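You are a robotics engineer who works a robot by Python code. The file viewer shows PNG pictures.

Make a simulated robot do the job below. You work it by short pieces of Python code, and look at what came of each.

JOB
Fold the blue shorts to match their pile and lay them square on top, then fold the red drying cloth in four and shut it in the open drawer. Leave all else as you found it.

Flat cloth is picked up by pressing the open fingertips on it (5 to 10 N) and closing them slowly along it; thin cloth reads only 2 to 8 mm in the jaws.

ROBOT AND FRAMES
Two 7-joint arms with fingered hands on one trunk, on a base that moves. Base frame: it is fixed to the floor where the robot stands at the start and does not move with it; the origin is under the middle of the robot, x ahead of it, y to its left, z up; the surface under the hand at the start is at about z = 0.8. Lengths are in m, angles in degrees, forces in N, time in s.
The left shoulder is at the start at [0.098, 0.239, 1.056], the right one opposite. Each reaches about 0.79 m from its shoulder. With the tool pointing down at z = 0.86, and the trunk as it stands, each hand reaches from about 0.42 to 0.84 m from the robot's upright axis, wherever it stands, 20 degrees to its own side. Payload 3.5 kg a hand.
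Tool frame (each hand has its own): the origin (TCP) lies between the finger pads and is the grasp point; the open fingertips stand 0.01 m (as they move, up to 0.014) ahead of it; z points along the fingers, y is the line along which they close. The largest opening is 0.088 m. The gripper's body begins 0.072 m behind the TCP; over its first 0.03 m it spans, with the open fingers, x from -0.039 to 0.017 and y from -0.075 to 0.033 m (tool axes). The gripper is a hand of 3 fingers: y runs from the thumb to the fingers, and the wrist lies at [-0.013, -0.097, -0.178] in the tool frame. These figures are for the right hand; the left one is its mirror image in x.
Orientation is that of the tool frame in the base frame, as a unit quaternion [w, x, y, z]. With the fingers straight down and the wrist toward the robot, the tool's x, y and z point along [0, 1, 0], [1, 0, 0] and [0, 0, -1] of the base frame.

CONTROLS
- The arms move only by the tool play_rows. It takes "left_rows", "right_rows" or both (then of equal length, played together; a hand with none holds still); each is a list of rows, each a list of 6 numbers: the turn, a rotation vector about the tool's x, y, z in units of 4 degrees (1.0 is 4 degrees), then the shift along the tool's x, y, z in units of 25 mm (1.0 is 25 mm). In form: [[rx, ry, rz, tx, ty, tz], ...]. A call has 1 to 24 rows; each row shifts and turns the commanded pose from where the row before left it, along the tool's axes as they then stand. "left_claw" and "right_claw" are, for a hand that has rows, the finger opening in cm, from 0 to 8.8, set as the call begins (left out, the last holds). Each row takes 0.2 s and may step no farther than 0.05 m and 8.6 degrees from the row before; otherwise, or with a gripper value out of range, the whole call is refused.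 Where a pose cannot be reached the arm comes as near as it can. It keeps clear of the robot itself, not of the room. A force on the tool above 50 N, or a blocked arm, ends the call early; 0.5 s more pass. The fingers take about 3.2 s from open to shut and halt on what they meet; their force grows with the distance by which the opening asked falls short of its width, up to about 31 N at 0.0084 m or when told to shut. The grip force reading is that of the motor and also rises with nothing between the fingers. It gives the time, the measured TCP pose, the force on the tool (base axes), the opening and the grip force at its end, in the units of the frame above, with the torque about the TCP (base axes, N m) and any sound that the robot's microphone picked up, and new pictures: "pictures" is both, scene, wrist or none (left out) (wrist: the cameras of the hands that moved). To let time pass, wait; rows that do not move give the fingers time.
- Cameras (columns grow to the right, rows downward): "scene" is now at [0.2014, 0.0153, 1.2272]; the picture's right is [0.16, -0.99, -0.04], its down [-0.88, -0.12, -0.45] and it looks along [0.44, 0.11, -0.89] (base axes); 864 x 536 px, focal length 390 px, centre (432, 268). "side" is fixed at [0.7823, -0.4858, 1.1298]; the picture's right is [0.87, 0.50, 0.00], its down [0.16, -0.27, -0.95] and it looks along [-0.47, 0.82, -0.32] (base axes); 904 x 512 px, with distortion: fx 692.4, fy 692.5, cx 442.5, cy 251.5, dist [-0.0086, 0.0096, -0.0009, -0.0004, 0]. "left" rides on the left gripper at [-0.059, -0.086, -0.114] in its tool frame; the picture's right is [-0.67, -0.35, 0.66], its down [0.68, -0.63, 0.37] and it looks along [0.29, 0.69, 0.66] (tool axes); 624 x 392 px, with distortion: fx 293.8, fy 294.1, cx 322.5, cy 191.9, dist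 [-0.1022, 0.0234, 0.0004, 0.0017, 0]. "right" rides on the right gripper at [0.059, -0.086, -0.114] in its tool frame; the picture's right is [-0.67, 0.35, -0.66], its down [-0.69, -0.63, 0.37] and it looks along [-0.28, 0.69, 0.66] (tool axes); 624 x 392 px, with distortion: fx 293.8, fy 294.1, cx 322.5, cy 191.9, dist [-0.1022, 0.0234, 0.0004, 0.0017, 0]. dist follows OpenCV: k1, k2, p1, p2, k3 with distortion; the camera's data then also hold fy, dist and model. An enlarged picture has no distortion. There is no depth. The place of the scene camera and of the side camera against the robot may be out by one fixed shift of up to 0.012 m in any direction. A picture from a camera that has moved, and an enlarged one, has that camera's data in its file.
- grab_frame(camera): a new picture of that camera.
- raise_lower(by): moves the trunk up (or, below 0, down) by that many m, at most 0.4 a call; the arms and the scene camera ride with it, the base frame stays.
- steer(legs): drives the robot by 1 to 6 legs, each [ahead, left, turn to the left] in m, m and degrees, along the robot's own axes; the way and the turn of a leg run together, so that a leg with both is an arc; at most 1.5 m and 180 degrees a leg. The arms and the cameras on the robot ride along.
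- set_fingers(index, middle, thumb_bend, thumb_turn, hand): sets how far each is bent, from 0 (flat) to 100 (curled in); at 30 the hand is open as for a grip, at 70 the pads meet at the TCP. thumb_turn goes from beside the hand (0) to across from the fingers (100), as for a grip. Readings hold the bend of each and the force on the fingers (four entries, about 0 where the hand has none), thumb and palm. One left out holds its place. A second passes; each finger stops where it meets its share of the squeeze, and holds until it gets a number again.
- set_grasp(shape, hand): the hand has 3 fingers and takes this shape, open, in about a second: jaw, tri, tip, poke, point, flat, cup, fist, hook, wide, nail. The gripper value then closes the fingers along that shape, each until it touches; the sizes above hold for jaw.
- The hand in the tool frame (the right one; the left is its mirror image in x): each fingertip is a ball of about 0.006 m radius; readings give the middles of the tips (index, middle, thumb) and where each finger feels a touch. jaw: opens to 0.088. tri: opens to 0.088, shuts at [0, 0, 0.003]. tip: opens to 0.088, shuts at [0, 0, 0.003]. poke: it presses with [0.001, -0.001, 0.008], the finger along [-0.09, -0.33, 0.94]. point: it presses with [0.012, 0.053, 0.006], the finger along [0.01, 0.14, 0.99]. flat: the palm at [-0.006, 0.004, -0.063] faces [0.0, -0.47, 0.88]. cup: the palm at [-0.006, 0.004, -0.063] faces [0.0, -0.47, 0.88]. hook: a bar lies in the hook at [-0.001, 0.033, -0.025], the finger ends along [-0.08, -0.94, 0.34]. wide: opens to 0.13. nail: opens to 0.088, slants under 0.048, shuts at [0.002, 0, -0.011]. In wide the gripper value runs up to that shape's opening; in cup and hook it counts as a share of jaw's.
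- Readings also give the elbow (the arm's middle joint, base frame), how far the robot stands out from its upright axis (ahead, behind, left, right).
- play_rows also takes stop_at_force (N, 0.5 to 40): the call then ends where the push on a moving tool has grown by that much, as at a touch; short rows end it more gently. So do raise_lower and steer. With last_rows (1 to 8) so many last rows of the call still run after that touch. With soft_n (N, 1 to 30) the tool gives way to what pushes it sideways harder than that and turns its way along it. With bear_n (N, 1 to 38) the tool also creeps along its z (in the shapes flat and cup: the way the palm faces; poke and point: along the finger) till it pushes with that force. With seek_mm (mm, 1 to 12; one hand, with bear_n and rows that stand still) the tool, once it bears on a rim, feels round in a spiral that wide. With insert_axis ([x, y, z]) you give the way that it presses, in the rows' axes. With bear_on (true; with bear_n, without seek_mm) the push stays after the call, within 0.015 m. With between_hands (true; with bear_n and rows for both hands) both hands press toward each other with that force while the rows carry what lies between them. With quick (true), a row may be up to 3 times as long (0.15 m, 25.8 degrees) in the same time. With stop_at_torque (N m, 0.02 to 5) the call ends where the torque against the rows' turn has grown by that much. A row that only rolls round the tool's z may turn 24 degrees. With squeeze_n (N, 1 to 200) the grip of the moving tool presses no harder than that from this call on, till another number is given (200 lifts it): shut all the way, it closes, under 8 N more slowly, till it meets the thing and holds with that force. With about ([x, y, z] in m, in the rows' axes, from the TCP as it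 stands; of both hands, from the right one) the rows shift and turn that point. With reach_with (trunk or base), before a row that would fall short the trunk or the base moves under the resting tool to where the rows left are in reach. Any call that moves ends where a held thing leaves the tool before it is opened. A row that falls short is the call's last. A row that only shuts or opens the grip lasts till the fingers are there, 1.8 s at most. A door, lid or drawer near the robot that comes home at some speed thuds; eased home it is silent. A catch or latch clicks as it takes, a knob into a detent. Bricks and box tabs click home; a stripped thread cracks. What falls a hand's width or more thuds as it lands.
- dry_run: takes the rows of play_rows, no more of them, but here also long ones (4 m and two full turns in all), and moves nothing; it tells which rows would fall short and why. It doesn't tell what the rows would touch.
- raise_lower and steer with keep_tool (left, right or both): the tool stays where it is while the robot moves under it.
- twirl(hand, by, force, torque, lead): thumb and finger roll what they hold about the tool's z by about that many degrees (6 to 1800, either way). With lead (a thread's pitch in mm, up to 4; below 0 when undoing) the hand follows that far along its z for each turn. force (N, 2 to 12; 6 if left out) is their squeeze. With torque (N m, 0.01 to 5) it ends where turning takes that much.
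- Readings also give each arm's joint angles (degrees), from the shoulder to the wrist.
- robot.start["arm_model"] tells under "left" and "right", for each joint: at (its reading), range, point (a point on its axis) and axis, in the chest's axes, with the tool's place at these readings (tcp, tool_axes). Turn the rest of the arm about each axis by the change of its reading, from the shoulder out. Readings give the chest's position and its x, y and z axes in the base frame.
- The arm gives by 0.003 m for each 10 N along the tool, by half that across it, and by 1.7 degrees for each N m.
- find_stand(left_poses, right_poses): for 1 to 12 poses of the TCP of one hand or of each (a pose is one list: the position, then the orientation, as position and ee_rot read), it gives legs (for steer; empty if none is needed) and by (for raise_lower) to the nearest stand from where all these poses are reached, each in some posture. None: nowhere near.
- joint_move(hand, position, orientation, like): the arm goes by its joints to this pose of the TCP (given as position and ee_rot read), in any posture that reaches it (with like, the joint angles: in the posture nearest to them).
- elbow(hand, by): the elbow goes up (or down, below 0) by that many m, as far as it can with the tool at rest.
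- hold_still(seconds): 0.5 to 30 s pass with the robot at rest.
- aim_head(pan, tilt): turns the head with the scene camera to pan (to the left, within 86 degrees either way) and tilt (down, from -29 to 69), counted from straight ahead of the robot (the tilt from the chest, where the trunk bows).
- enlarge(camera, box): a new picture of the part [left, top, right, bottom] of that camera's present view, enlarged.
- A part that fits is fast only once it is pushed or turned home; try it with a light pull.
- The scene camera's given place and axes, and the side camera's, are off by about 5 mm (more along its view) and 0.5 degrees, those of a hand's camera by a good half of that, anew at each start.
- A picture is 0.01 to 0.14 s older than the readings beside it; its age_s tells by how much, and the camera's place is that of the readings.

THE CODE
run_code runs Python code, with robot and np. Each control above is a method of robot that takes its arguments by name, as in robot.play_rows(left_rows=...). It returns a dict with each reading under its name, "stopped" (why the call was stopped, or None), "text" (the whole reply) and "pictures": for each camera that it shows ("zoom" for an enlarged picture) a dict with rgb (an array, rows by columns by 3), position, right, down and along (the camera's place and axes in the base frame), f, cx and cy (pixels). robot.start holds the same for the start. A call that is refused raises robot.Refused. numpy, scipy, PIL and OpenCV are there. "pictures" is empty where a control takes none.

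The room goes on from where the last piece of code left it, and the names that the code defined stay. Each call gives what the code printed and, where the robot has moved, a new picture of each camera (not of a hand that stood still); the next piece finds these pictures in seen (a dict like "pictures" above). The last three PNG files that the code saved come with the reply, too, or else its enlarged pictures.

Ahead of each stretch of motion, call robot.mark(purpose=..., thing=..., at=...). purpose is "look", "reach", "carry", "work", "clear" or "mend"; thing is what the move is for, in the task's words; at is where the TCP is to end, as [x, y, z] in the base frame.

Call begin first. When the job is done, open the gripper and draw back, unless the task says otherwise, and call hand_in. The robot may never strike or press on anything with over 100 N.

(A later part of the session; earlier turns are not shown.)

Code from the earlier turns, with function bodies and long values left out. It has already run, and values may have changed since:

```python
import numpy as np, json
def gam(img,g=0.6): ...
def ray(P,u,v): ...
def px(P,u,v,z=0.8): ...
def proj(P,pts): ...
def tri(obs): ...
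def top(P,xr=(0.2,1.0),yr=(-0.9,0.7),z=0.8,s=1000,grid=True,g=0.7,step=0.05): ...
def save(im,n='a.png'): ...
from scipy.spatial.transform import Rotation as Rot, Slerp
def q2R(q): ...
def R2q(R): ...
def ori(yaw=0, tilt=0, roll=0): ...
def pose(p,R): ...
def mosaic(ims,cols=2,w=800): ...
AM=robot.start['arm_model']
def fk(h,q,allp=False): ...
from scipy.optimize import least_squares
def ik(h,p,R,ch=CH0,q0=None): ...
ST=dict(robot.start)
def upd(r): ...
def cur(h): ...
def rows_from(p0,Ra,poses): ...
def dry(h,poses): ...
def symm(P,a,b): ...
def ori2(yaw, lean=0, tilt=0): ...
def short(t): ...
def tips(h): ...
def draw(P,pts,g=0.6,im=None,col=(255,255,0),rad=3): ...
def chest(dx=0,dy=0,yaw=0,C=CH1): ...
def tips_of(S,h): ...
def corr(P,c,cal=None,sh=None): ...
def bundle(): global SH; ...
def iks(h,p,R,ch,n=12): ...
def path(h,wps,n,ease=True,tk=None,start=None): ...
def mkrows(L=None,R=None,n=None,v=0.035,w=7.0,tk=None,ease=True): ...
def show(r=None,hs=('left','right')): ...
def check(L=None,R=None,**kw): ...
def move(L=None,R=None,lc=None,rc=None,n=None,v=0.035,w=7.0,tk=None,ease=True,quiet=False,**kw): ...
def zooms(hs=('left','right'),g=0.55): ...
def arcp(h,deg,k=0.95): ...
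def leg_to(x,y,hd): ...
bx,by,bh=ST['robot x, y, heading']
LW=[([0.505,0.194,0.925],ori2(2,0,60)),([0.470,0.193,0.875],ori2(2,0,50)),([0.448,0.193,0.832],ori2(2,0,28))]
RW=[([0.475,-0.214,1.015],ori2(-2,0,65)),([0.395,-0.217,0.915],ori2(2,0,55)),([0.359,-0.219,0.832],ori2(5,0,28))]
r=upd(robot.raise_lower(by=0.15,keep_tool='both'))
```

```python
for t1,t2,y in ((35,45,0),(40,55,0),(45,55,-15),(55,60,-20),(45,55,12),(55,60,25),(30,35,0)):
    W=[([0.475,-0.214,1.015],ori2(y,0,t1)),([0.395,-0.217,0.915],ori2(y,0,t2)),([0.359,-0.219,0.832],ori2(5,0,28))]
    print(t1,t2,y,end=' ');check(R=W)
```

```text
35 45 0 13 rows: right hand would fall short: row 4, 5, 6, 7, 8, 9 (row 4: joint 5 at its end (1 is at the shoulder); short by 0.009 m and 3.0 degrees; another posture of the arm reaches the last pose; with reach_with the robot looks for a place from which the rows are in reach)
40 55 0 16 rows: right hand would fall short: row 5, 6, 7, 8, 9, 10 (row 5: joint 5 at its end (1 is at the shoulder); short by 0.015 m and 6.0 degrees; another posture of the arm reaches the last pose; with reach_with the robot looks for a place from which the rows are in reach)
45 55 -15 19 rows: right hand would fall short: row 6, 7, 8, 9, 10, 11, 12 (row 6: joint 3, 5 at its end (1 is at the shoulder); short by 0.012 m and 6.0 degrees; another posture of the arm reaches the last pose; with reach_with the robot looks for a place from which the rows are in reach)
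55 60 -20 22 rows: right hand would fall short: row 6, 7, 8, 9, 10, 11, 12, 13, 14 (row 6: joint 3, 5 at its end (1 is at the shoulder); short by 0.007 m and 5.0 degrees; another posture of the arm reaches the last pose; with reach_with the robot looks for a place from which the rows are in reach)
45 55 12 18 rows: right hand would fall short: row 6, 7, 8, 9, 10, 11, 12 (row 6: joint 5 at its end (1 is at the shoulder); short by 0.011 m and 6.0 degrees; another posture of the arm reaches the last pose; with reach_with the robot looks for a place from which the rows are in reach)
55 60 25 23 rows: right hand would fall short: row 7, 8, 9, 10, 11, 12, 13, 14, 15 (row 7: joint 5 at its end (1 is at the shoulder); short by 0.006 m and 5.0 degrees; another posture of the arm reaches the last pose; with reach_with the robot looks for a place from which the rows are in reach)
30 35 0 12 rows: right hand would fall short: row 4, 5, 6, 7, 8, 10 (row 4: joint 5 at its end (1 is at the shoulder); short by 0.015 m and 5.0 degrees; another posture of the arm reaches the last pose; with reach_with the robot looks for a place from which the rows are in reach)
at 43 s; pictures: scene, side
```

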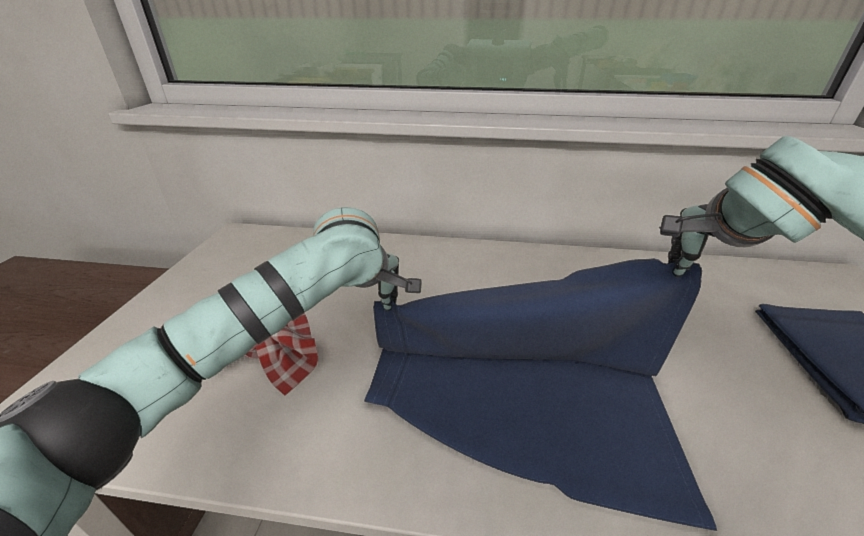

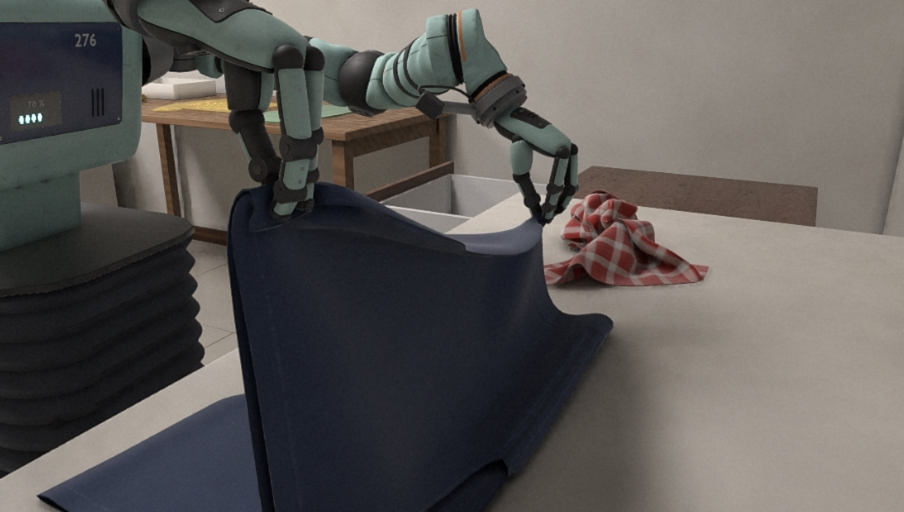

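```python
def CH(): return (np.array(ST['chest position']),np.array(ST['chest axes']).T)
def elb(h,q,ch): return ch[0]+ch[1]@fk(h,q,True)[2][3]
def ik_e(h,p,R,ch,q0,ez):
    lo,hi=np.array(AM[h]['range']).T;q0=np.array(q0,float)
    pc=ch[1].T@(np.array(p)-ch[0]);Rc=ch[1].T@R.as_matrix()
    def f(q):
        a,b=fk(h,q);return np.r_[(a-pc)*1000,Rot.from_matrix(b@Rc.T).as_rotvec()*200,(elb(h,q,ch)[2]-ez)*100,(q-q0)*0.001]
    s=least_squares(f,np.clip(q0,lo+2.1,hi-2.1),bounds=(lo+2,hi-2),max_nfev=60);return s.x
def sim(h,poses,q,ch=None,every=2):
    ch=CH() if ch is None else ch;worst=0
    for i,(p,R) in enumerate(poses):
        q,e,a=ik(h,p,R,ch,q);worst=max(worst,e+3*a)
        if every and(i%every==0 or i==len(poses)-1): print(i,q.round(0),round(e,1),round(a,1),elb(h,q,ch).round(2))
    return q,worst
q=np.array(ST['right_joint angles'])
for ez in (1.18,1.12,1.06,1.0):
    q=ik_e('right',*cur('right'),CH(),q,ez);print('elbow',ez,q.round(0))
    if ez<1.1: sim('right',path('right',RW,21),q,every=3)
```

```text
elbow 1.18 [  91.   77.  -68.   96. -144.   82. -141.]
elbow 1.12 [  74.   70.  -42.   96. -158.   96. -154.]
elbow 1.06 [  71.   67.  -36.   95. -162.  100. -158.]
0 [  71.   69.  -38.   98. -162.   96. -153.] 0.0 0.0 [ 0.21 -0.41  1.11]
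3 [  94.   83.  -80.  110. -162.   72. -117.] 0.0 0.0 [ 0.18 -0.43  1.19]
6 [ 143.   71. -145.  112. -162.   58.  -78.] 18.6 14.3 [ 0.17 -0.36  1.32]
9 [ 143.   59. -145.  115. -162.   77.  -74.] 46.6 33.0 [ 0.19 -0.31  1.33]
12 [ 139.   43. -145.  123. -162.   98.  -63.] 62.2 35.7 [ 0.21 -0.23  1.32]
15 [ 132.   34. -145.  128. -162.  102.  -55.] 67.3 34.2 [ 0.23 -0.19  1.29]
18 [  -7.   38.    7.  127. -162.   40. -170.] 20.9 14.6 [-0.06 -0.42  0.88]
20 [  -5.   42.    5.  126. -162.   48. -170.] 19.7 13.9 [-0.05 -0.43  0.89]
elbow 1.0 [  71.   67.  -36.   95. -162.  100. -158.]
0 [  71.   69.  -38.   98. -162.   96. -153.] 0.0 0.0 [ 0.21 -0.41  1.11]
3 [  94.   83.  -80.  110. -162.   72. -117.] 0.0 0.0 [ 0.18 -0.43  1.19]
6 [ 143.   71. -145.  112. -162.   58.  -78.] 18.6 14.3 [ 0.17 -0.36  1.32]
9 [ 143.   59. -145.  115. -162.   77.  -74.] 46.6 33.0 [ 0.19 -0.31  1.33]
12 [ 139.   43. -145.  123. -162.   98.  -63.] 62.2 35.7 [ 0.21 -0.23  1.32]
15 [ 132.   34. -145.  128. -162.  102.  -55.] 67.3 34.2 [ 0.23 -0.19  1.29]
18 [  -7.   38.    7.  127. -162.   40. -170.] 20.9 14.6 [-0.06 -0.42  0.88]
20 [  -5.   42.    5.  126. -162.   48. -170.] 19.7 13.9 [-0.05 -0.43  0.89]
at 43 s; pictures: none, as the robot has not moved
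```

```python
ok=[]
for y1 in (25,35,45,55):
  for t1 in (25,35,45):
    for y2,t2 in ((35,55),(20,55),(30,40)):
      W=[([0.505,-0.214,1.035],ori2(y1,0,t1)),([0.44,-0.215,0.975],ori2(y2,0,t2)),([0.39,-0.217,0.905],ori2(y2-5,0,t2-5)),([0.359,-0.219,0.832],ori2(15,0,28))]
      rows=mkrows(R=W,n=24,v=1,w=90)
      t=robot.dry_run(right_rows=rows['right'])['text'].split('\n')[0]
      print(y1,t1,y2,t2,t[:140])
```

```text
25 25 35 55 right hand would fall short: row 21, 22, 23, 24 (row 21: joint 5, 7 at its end (1 is at the shoulder); short by 0.006 m and 2.0 degrees; ano
25 25 20 55 right hand would fall short: row 15, 16, 17, 18, 24 (row 15: joint 5, 7 at its end (1 is at the shoulder); short by 0.011 m and 1.0 degrees;
25 25 30 40 right hand would fall short: row 21, 22, 23 (row 21: joint 5, 7 at its end (1 is at the shoulder); short by 0.014 m and 3.0 degrees; another
25 35 35 55 right hand would fall short: row 21, 22, 23, 24 (row 21: joint 5, 7 at its end (1 is at the shoulder); short by 0.007 m and 3.0 degrees; ano
25 35 20 55 right hand would fall short: row 15, 16, 17, 19 (row 15: joint 5, 7 at its end (1 is at the shoulder); short by 0.012 m and 2.0 degrees; ano
25 35 30 40 right hand would fall short: row 21, 22, 23 (row 21: joint 5, 7 at its end (1 is at the shoulder); short by 0.014 m and 3.0 degrees; another
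25 45 35 55 right hand would fall short: row 21, 22, 23, 24 (row 21: joint 5, 7 at its end (1 is at the shoulder); short by 0.006 m and 2.0 degrees; ano
25 45 20 55 right hand would fall short: row 16, 17, 18, 24 (row 16: joint 5, 7 at its end (1 is at the shoulder); short by 0.024 m and 3.0 degrees; ano
25 45 30 40 right hand would fall short: row 21, 22, 23 (row 21: joint 5, 7 at its end (1 is at the shoulder); short by 0.007 m and 2.0 degrees; another
35 25 35 55 right hand would fall short: row 21, 22, 23, 24 (row 21: joint 5, 7 at its end (1 is at the shoulder); short by 0.004 m and 2.0 degrees; ano
35 25 20 55 right hand would fall short: row 16, 17, 18, 20 (row 16: joint 5, 7 at its end (1 is at the shoulder); short by 0.012 m and 2.0 degrees; ano
35 25 30 40 right hand would fall short: row 21, 22, 23 (row 21: joint 5, 7 at its end (1 is at the shoulder); short by 0.007 m and 2.0 degrees; another
35 35 35 55 right hand would fall short: row 21, 22, 23, 24 (row 21: joint 5, 7 at its end (1 is at the shoulder); short by 0.006 m and 2.0 degrees; ano
35 35 20 55 right hand would fall short: row 16, 17, 18, 22 (row 16: joint 5, 7 at its end (1 is at the shoulder); short by 0.025 m and 2.0 degrees; ano
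35 35 30 40 right hand would fall short: row 21, 22, 23 (row 21: joint 5, 7 at its end (1 is at the shoulder); short by 0.008 m and 2.0 degrees; another
35 45 35 55 right hand would fall short: row 21, 22, 23, 24 (row 21: joint 5, 7 at its end (1 is at the shoulder); short by 0.004 m and 2.0 degrees; ano
35 45 20 55 right hand would fall short: row 16, 17, 18, 22 (row 16: joint 5, 7 at its end (1 is at the shoulder); short by 0.017 m and 2.0 degrees; ano
35 45 30 40 right hand would fall short: row 21, 22, 23, 24 (row 21: joint 5, 7 at its end (1 is at the shoulder); short by 0.009 m and 2.0 degrees; ano
45 25 35 55 right hand would fall short: row 9, 10, 16, 17, 18, 19, 20, 21, 22, 23, 24 (row 9: joint 7 at its end (1 is at the shoulder); short by 0.004
45 25 20 55 right hand would fall short: row 9, 10, 13, 14, 15, 16, 17, 18, 19 (row 9: joint 7 at its end (1 is at the shoulder); short by 0.004 m and 6
45 25 30 40 right hand would fall short: row 10, 11, 16, 17, 18, 19, 20, 21, 22, 23, 24 (row 10: joint 7 at its end (1 is at the shoulder); short by 0.0
45 35 35 55 right hand would fall short: row 15, 16, 17, 18, 19, 20, 21, 22, 23, 24 (row 15: joint 3, 7 at its end (1 is at the shoulder); short by 0.01
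45 35 20 55 right hand would fall short: row 13, 14, 15, 16, 17, 18, 19, 22 (row 13: joint 3, 7 at its end (1 is at the shoulder); short by 0.009 m and 
45 35 30 40 right hand would fall short: row 14, 15, 16, 17, 18, 19, 20, 21, 22, 23, 24 (row 14: joint 3, 7 at its end (1 is at the shoulder); short by 
45 45 35 55 right hand would fall short: row 22, 23, 24 (row 22: joint 5, 7 at its end (1 is at the shoulder); short by 0.012 m and 5.0 degrees; another
45 45 20 55 right hand would fall short: row 17, 18, 19, 24 (row 17: joint 5, 7 at its end (1 is at the shoulder); short by 0.028 m and 3.0 degrees; ano
45 45 30 40 right hand would fall short: row 21, 22, 23, 24 (row 21: joint 5, 7 at its end (1 is at the shoulder); short by 0.007 m and 2.0 degrees; ano
55 25 35 55 right hand would fall short: row 8, 9, 10, 11, 14, 15, 16, 17, 18, 19, 20, 21, 22, 23, 24 (row 8: joint 7 at its end (1 is at the shoulder);
55 25 20 55 right hand would fall short: row 8, 9, 10, 14, 15, 16, 17, 18, 19 (row 8: joint 7 at its end (1 is at the shoulder); short by 0.003 m and 7.
55 25 30 40 right hand would fall short: row 9, 10, 11, 15, 16, 17, 18, 19, 20, 21, 22, 23, 24 (row 9: joint 7 at its end (1 is at the shoulder); short 
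55 35 35 55 right hand would fall short: row 9, 10, 11, 15, 16, 17, 18, 19, 20, 21, 22, 23, 24 (row 9: joint 7 at its end (1 is at the shoulder); short 
55 35 20 55 right hand would fall short: row 8, 9, 10, 11, 14, 15, 16, 17, 18, 19 (row 8: joint 7 at its end (1 is at the shoulder); short by 0.001 m an
55 35 30 40 right hand would fall short: row 9, 10, 11, 12, 15, 16, 17, 18, 19, 20, 21, 22, 23, 24 (row 9: joint 7 at its end (1 is at the shoulder); sh
55 45 35 55 right hand would fall short: row 16, 17, 18, 19, 20, 21, 22, 23, 24 (row 16: joint 3, 7 at its end (1 is at the shoulder); short by 0.018 m 
55 45 20 55 right hand would fall short: row 15, 16, 17, 18, 19, 20, 21, 23 (row 15: joint 3, 7 at its end (1 is at the shoulder); short by 0.018 m and 
55 45 30 40 right hand would fall short: row 16, 17, 18, 19, 20, 21, 22, 23, 24 (row 16: joint 3, 7 at its end (1 is at the shoulder); short by 0.025 m
at 43 s; pictures: scene, side
```

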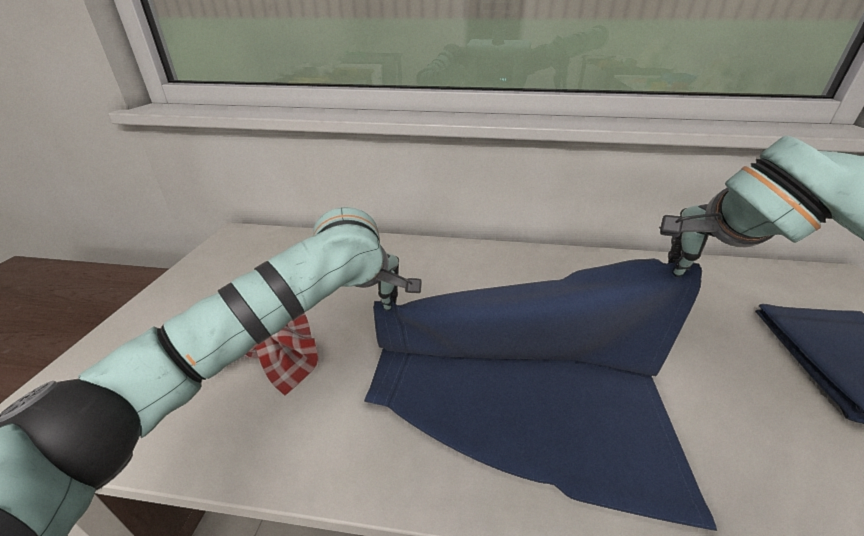

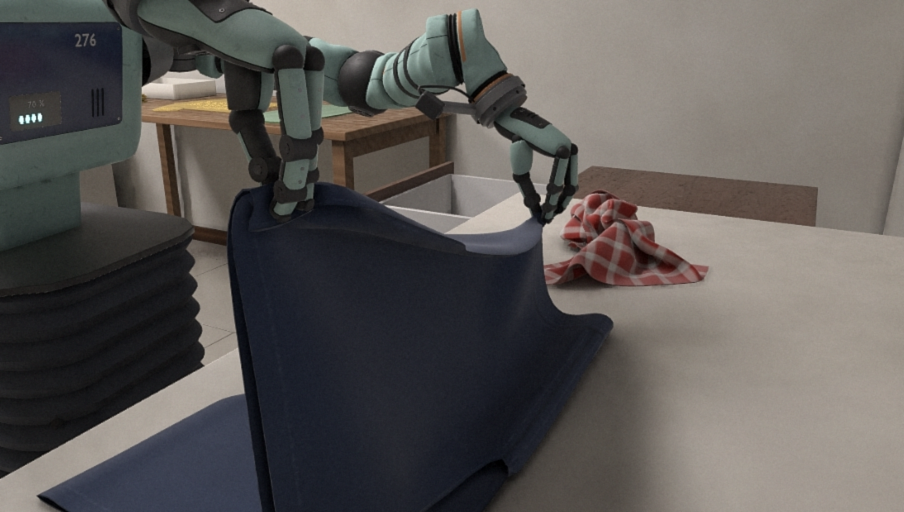

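```python
for y2,t2 in ((35,55),(38,62),(32,55)):
  for y3,t3 in ((22,28),(28,28),(34,28),(28,35),(34,35)):
      W=[([0.505,-0.214,1.035],ori2(28,0,40)),([0.44,-0.215,0.975],ori2(y2,0,t2)),([0.39,-0.217,0.905],ori2(y2,0,t2-5)),([0.359,-0.219,0.832],ori2(y3,0,t3))]
      rows=mkrows(R=W,n=24,v=1,w=90)
      t=robot.dry_run(right_rows=rows['right'])['text'].split('\n')[0]
      print(y2,t2,y3,t3,t[:140])
```

```text
35 55 22 28 every row is in reach
35 55 28 28 every row is in reach
35 55 34 28 every row is in reach
35 55 28 35 every row is in reach
35 55 34 35 every row is in reach
38 62 22 28 every row is in reach
38 62 28 28 every row is in reach
38 62 34 28 every row is in reach
38 62 28 35 every row is in reach
38 62 34 35 every row is in reach
32 55 22 28 every row is in reach
32 55 28 28 every row is in reach
32 55 34 28 every row is in reach
32 55 28 35 every row is in reach
32 55 34 35 every row is in reach
at 43 s; pictures: scene, side
```

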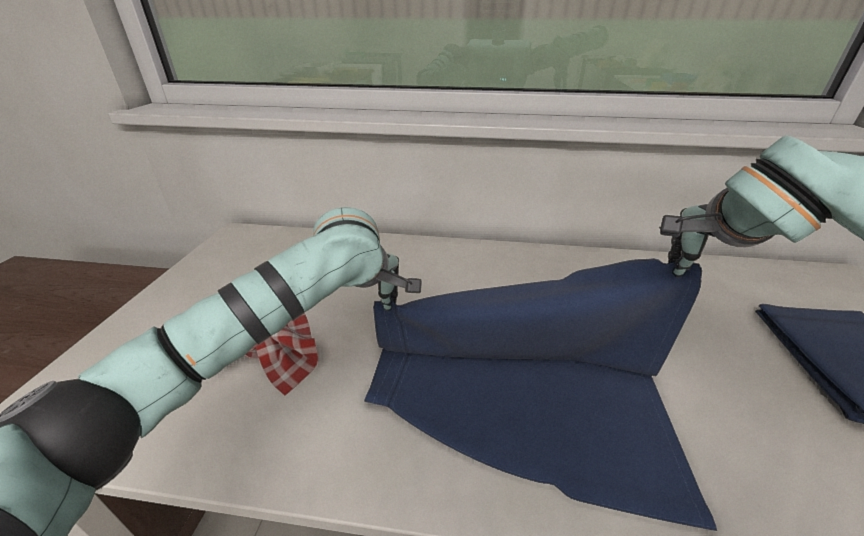

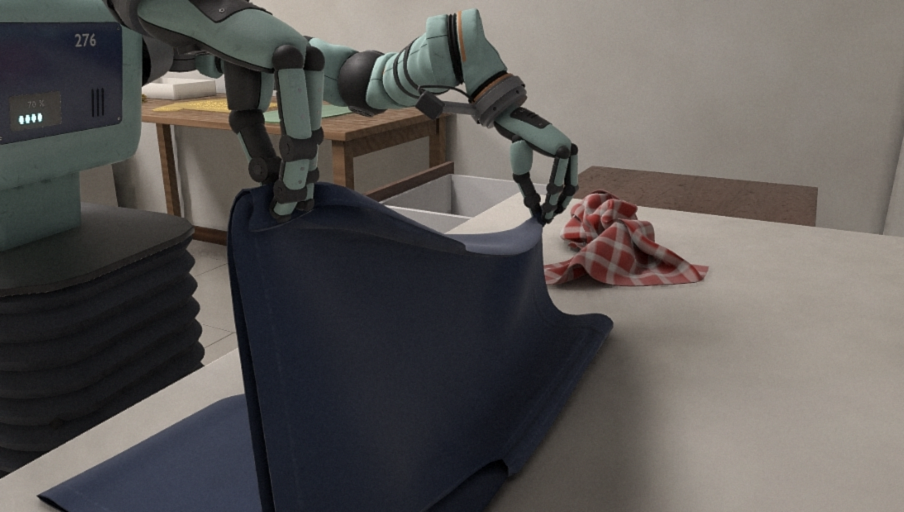

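```python
RW=[([0.505,-0.214,1.035],ori2(28,0,40)),([0.445,-0.215,0.98],ori2(36,0,62)),([0.40,-0.217,0.925],ori2(35,0,60))]
LW=[([0.508,0.194,0.928],ori2(2,0,38)),([0.490,0.194,0.910],ori2(2,0,62)),([0.474,0.193,0.888],ori2(2,0,60))]
if check(L=LW,R=RW,tk=[0,1,1.9,2.4]):
    robot.mark(purpose="work", thing="blue shorts", at=RW[-1][0])
    r=move(L=LW,R=RW,tk=[0,1,1.9,2.4])
```

```text
19 rows: every row is in reach
t 47.6 stopped None base [-0.1507, -0.0005, 10.2]
  left [0.4735, 0.1929, 0.8891] F [0.6, -1.7, 1.8] w 0.0 g 30.7 ff [0.0, 0.0, 0.0, 0.0, 0.0, 0.0] q [44.8, 31.3, -48.7, 93.0, -38.1, -54.5, 108.8]
  right [0.4009, -0.2167, 0.926] F [0.9, 0.0, 0.4] w 0.0 g 30.6 ff [0.0, 0.0, 0.0, 0.0, 0.0, 0.0] q [-2.1, 56.1, -1.8, 116.3, -153.3, -7.5, -149.2]
  * left joints allow a turn about the tool's z of: [300.0, -80.0]
  * right joints allow a turn about the tool's z of: [40.0, -80.0]
at 48 s; pictures: scene, right, left, side
```

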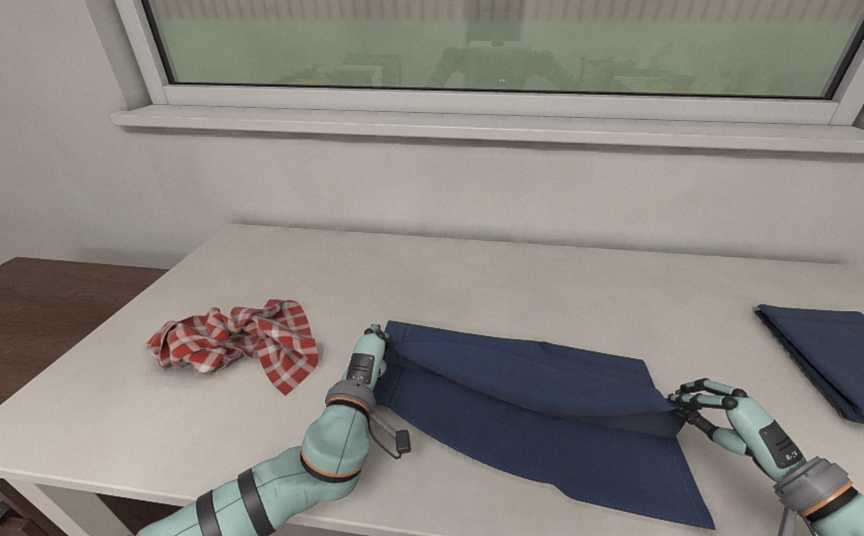

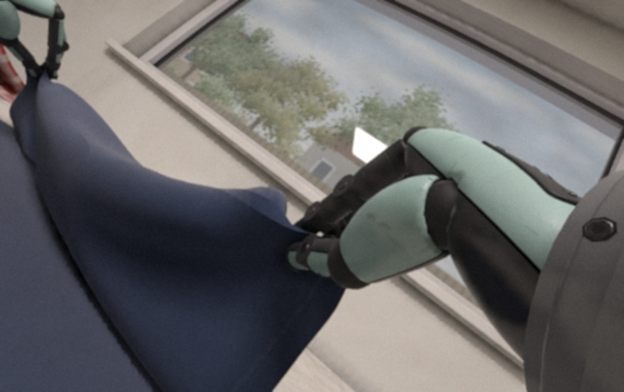

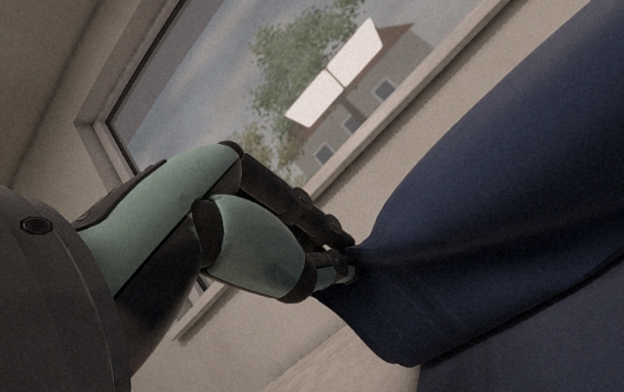

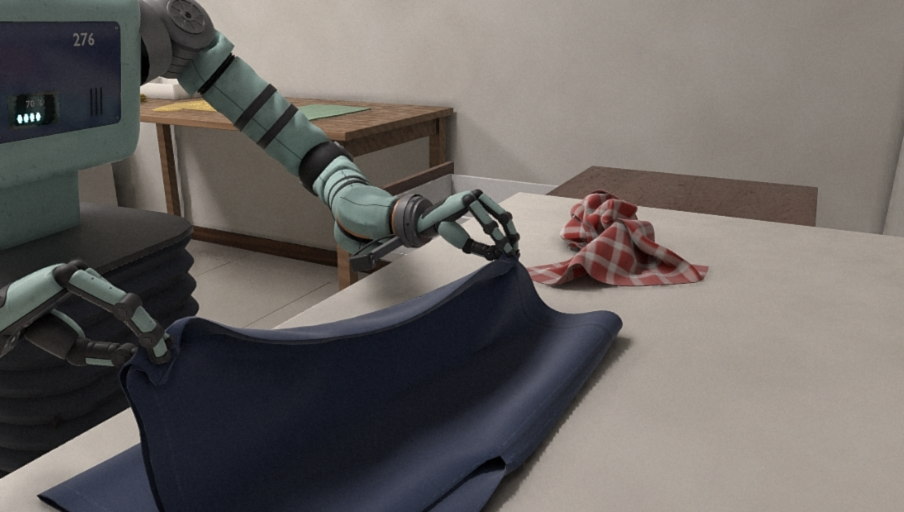

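```python
RW=[([0.372,-0.218,0.875],ori2(32,0,48)),([0.357,-0.219,0.830],ori2(24,0,30))]
LW=[([0.457,0.193,0.858],ori2(2,0,48)),([0.447,0.193,0.830],ori2(2,0,30))]
if check(L=LW,R=RW,tk=[0,1,2],n=8):
    robot.mark(purpose="work", thing="blue shorts", at=RW[-1][0])
    r=move(L=LW,R=RW,tk=[0,1,2],n=8)
    r=upd(robot.aim_head(pan=-10,tilt=38))
    P=corr(r['pictures']['scene'],'scene')
    save(top(P,xr=(0.25,0.75),yr=(-0.4,0.35),z=0.808,s=1800))
```

```text
8 rows: every row is in reach
t 50.7 stopped None base [-0.1507, -0.0005, 10.2]
  left [0.448, 0.193, 0.8304] F [-0.7, -0.4, 2.7] w 0.0 g 31.6 ff [0.0, 0.2, 0.0, 0.0, 0.0, 0.0] q [49.6, 34.9, -49.6, 97.8, 11.9, -66.6, 85.1]
  right [0.3564, -0.219, 0.8305] F [1.6, 1.0, 2.5] w 0.0 g 31.0 ff [0.0, 0.0, 0.0, 0.0, 0.0, 0.0] q [-5.2, 46.9, -0.8, 126.9, -163.5, 40.6, -170.5]
  * left joints allow a turn about the tool's z of: [330.0, -90.0]
  * right joints allow a turn about the tool's z of: [0.0, -40.0]
at 52 s; pictures: scene, right, left, side, a.png
```

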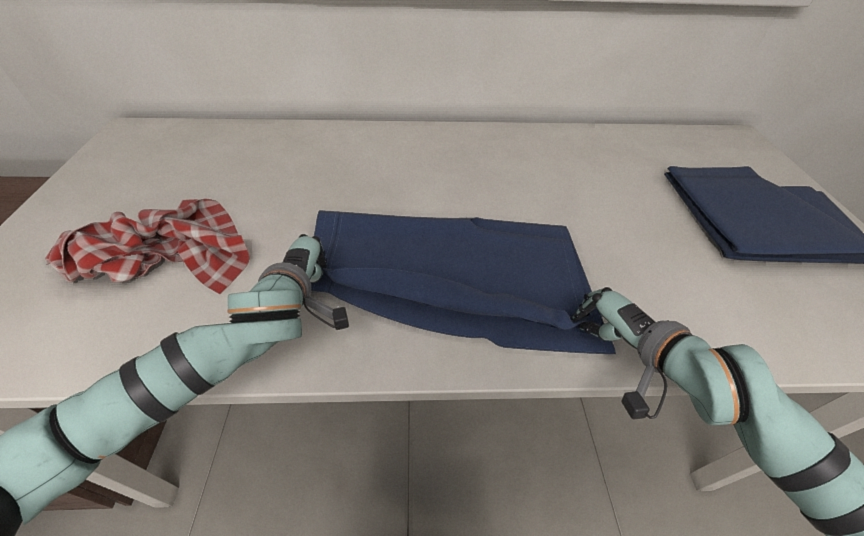

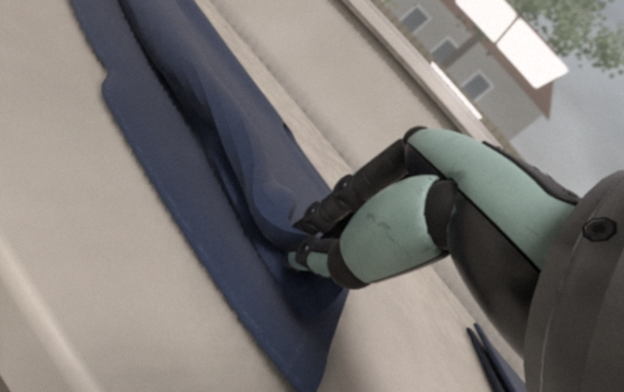

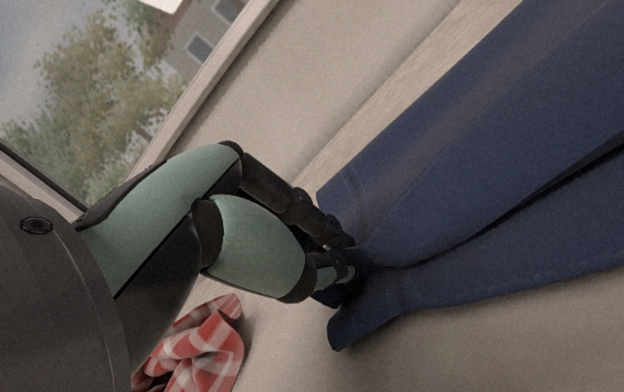

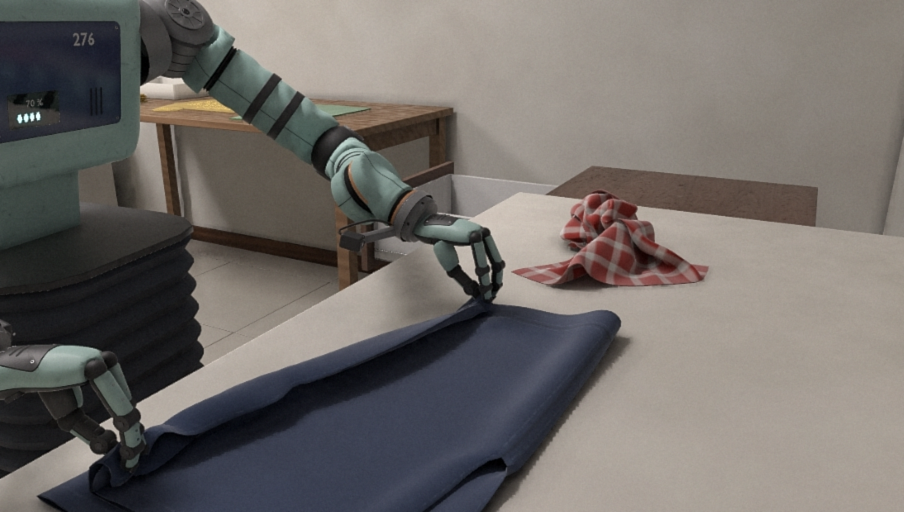

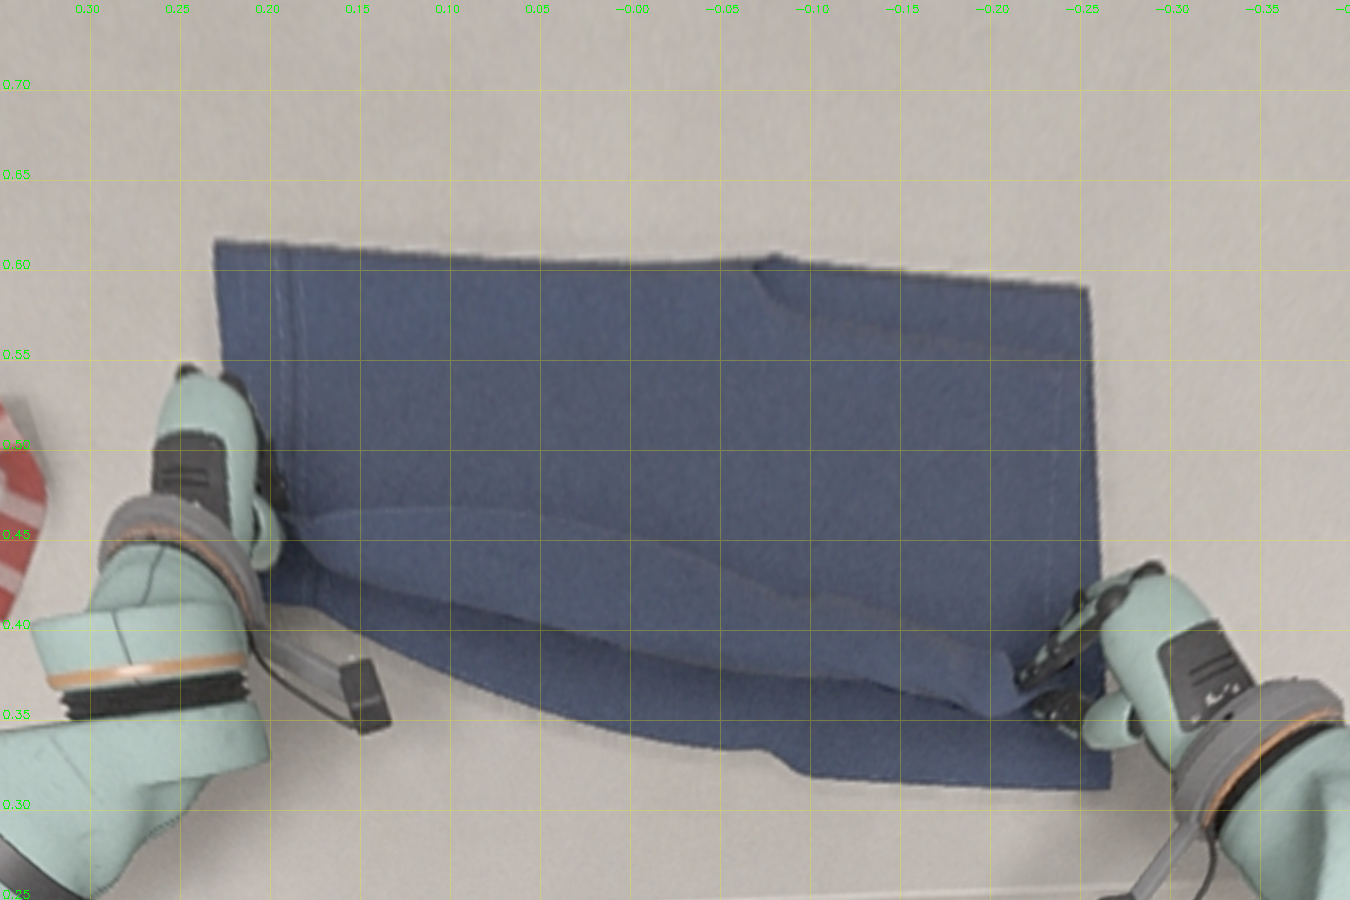

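```python
RWu=[([0.40,-0.217,0.90],ori2(33,0,50)),([0.47,-0.215,0.99],ori2(35,0,58)),([0.575,-0.212,1.052],ori2(30,0,55))]
LWu=[([0.465,0.193,0.868],ori2(2,0,45)),([0.505,0.194,0.915],ori2(2,0,55)),([0.555,0.196,0.945],ori2(2,0,60))]
check(L=LWu,R=RWu,tk=[0,1,2,3])
RWd=[([0.50,-0.215,1.0],ori2(35,0,58)),([0.425,-0.217,0.915],ori2(35,0,55)),([0.389,-0.219,0.83],ori2(26,0,32))]
LWd=[([0.515,0.194,0.915],ori2(2,0,60)),([0.477,0.193,0.875],ori2(2,0,55)),([0.453,0.193,0.83],ori2(2,0,32))]
check(L=LWu+LWd,R=RWu+RWd,tk=[0,1,2,3,4,5,6])
```

```text
13 rows: every row is in reach
34 rows: every row is in reach
at 52 s; pictures: scene, side
```

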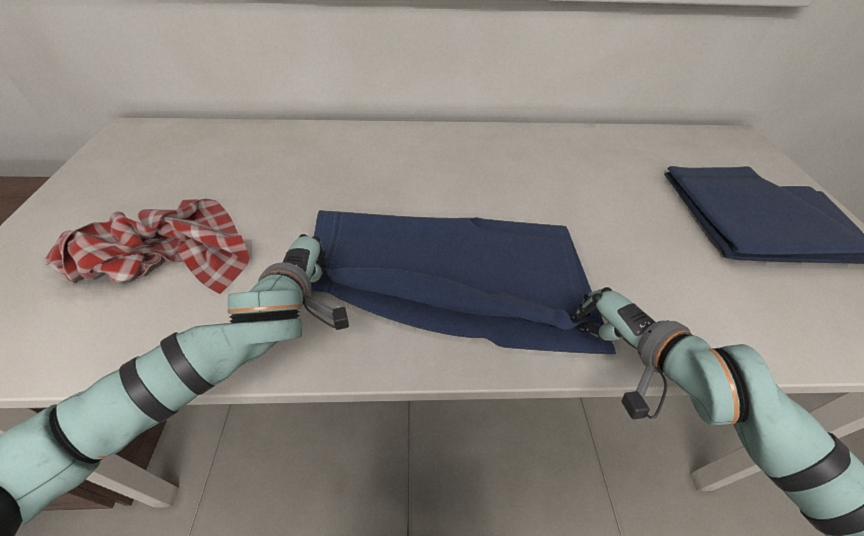

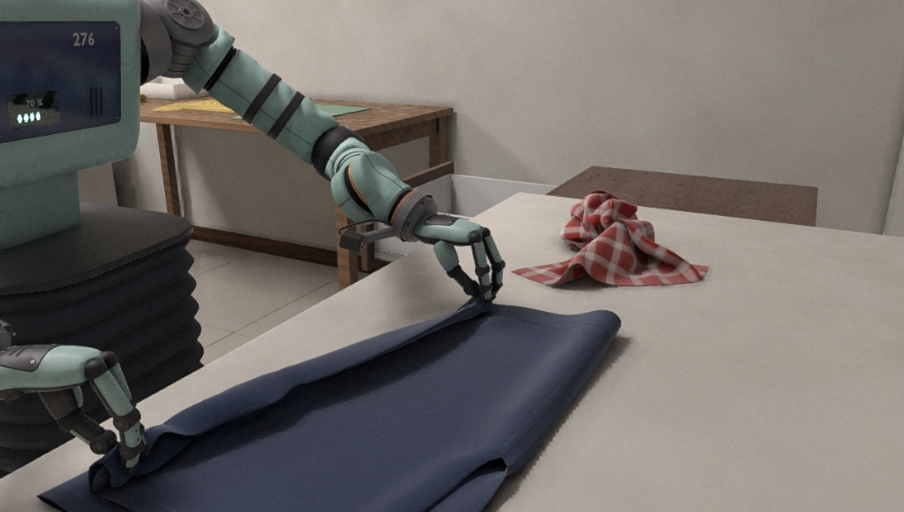

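```python
RWu[-1]=([0.575,-0.214,1.055],ori2(25,0,80));RWu[1]=([0.47,-0.215,0.99],ori2(33,0,66))
LWu[-1]=([0.555,0.198,0.95],ori2(2,0,80));LWu[1]=([0.505,0.194,0.915],ori2(2,0,62))
if check(L=LWu,R=RWu,tk=[0,1,2,3]):
    robot.mark(purpose="mend", thing="blue shorts", at=RWu[-1][0])
    r=move(L=LWu,R=RWu,tk=[0,1,2,3])
```

```text
13 rows: every row is in reach
t 55.1 stopped None base [-0.1507, -0.0005, 10.2]
  left [0.5554, 0.198, 0.9495] F [0.9, -1.2, 0.9] w 0.0 g 30.7 ff [0.1, 0.0, 0.0, 0.0, 0.1, 0.0] q [57.0, 22.7, -48.3, 64.7, -72.0, -54.0, 142.8]
  right [0.5754, -0.2158, 1.0535] F [1.7, -0.1, 0.4] w 0.0 g 31.6 ff [0.1, 0.0, 0.1, 0.0, 0.1, 0.1] q [33.3, 45.5, -4.8, 88.0, -143.3, -11.8, -162.7]
  * left joints allow a turn about the tool's z of: [290.0, -90.0]
  * right joints allow a turn about the tool's z of: [40.0, -100.0]
at 55 s; pictures: scene, right, left, side
```

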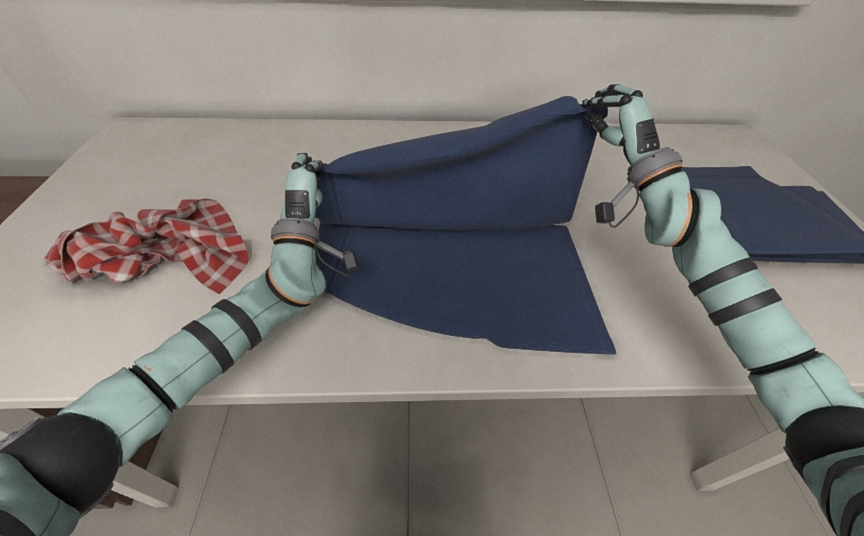

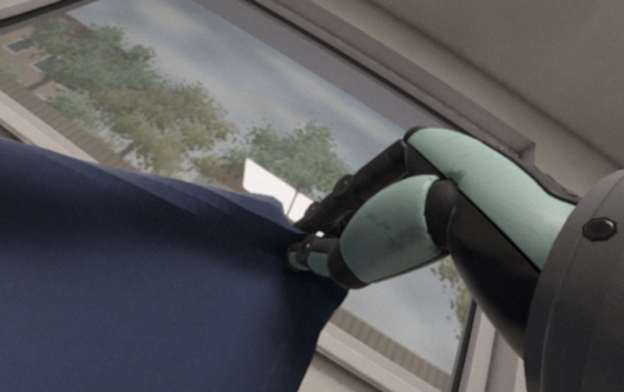

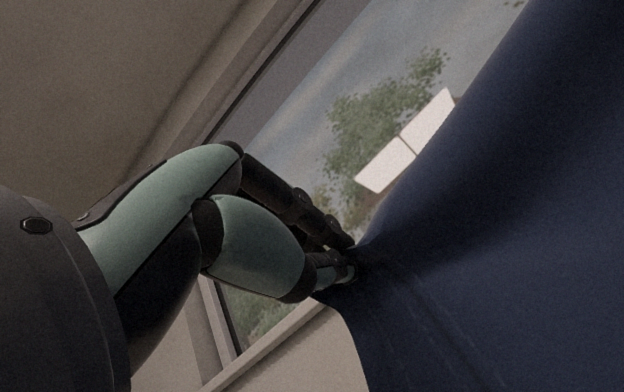

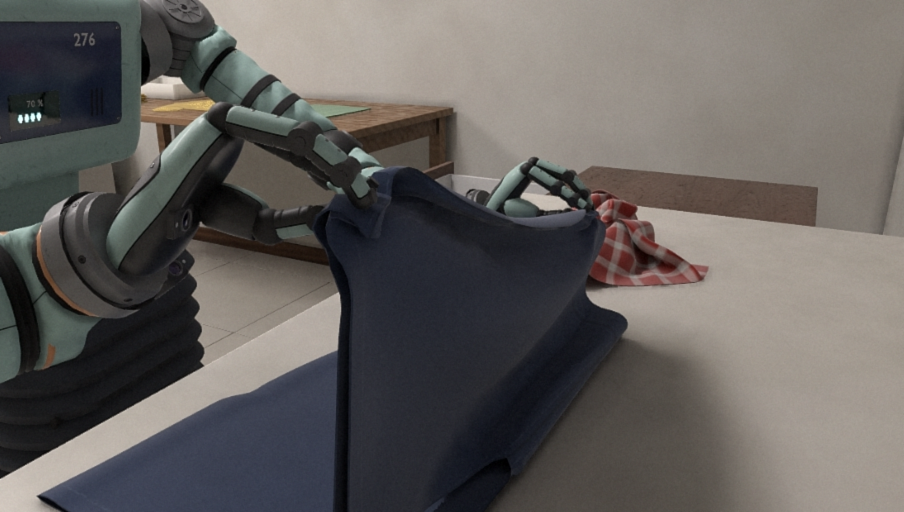

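```python
RWd=[([0.50,-0.215,1.0],ori2(33,0,66)),([0.427,-0.217,0.915],ori2(35,0,58)),([0.389,-0.219,0.83],ori2(27,0,33))]
LWd=[([0.515,0.194,0.915],ori2(2,0,68)),([0.477,0.193,0.877],ori2(2,0,56)),([0.453,0.193,0.83],ori2(2,0,33))]
if check(L=LWd,R=RWd,tk=[0,1,2,3],v=0.03):
    robot.mark(purpose="work", thing="blue shorts", at=RWd[-1][0])
    r=move(L=LWd,R=RWd,tk=[0,1,2,3],v=0.03)
def look(xr=(0.25,0.75),yr=(-0.4,0.35),z=0.808,s=1800,n='a.png',g=0.7):
    P=corr(robot.grab_frame(camera='scene')['pictures']['scene'],'scene')
    uv=proj(P,[[x,y,z] for x in xr for y in yr])
    l,t=np.clip(uv.min(0),0,[863,535]);rr,b=np.clip(uv.max(0),1,[864,536])
    if uv.min()>-5000 and (rr-l)<700:
        P=corr(robot.enlarge(camera='scene',box=[int(l),int(t),int(rr),int(b)])['pictures']['zoom'],'scene')
    save(top(P,xr=xr,yr=yr,z=z,s=s,g=g),n);return P
look()
```

```text
15 rows: every row is in reach
t 60.2 stopped None base [-0.1507, -0.0005, 10.2]
  left [0.4537, 0.1937, 0.83] F [0.4, -1.1, 2.7] w 0.0 g 30.5 ff [0.0, 0.1, 0.0, 0.1, 0.0, 0.0] q [47.6, 33.2, -48.0, 96.5, 5.5, -63.3, 84.4]
  right [0.3896, -0.2186, 0.8298] F [1.6, -0.8, 1.2] w 0.0 g 30.7 ff [0.0, 0.0, 0.0, 0.0, 0.0, 0.0] q [0.0, 52.1, -5.1, 119.2, -157.3, 29.8, -166.9]
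  * left joints allow a turn about the tool's z of: [320.0, -90.0]
  * right joints allow a turn about the tool's z of: [10.0, -30.0]
at 60 s; pictures: scene, right, left, side, a.png
```

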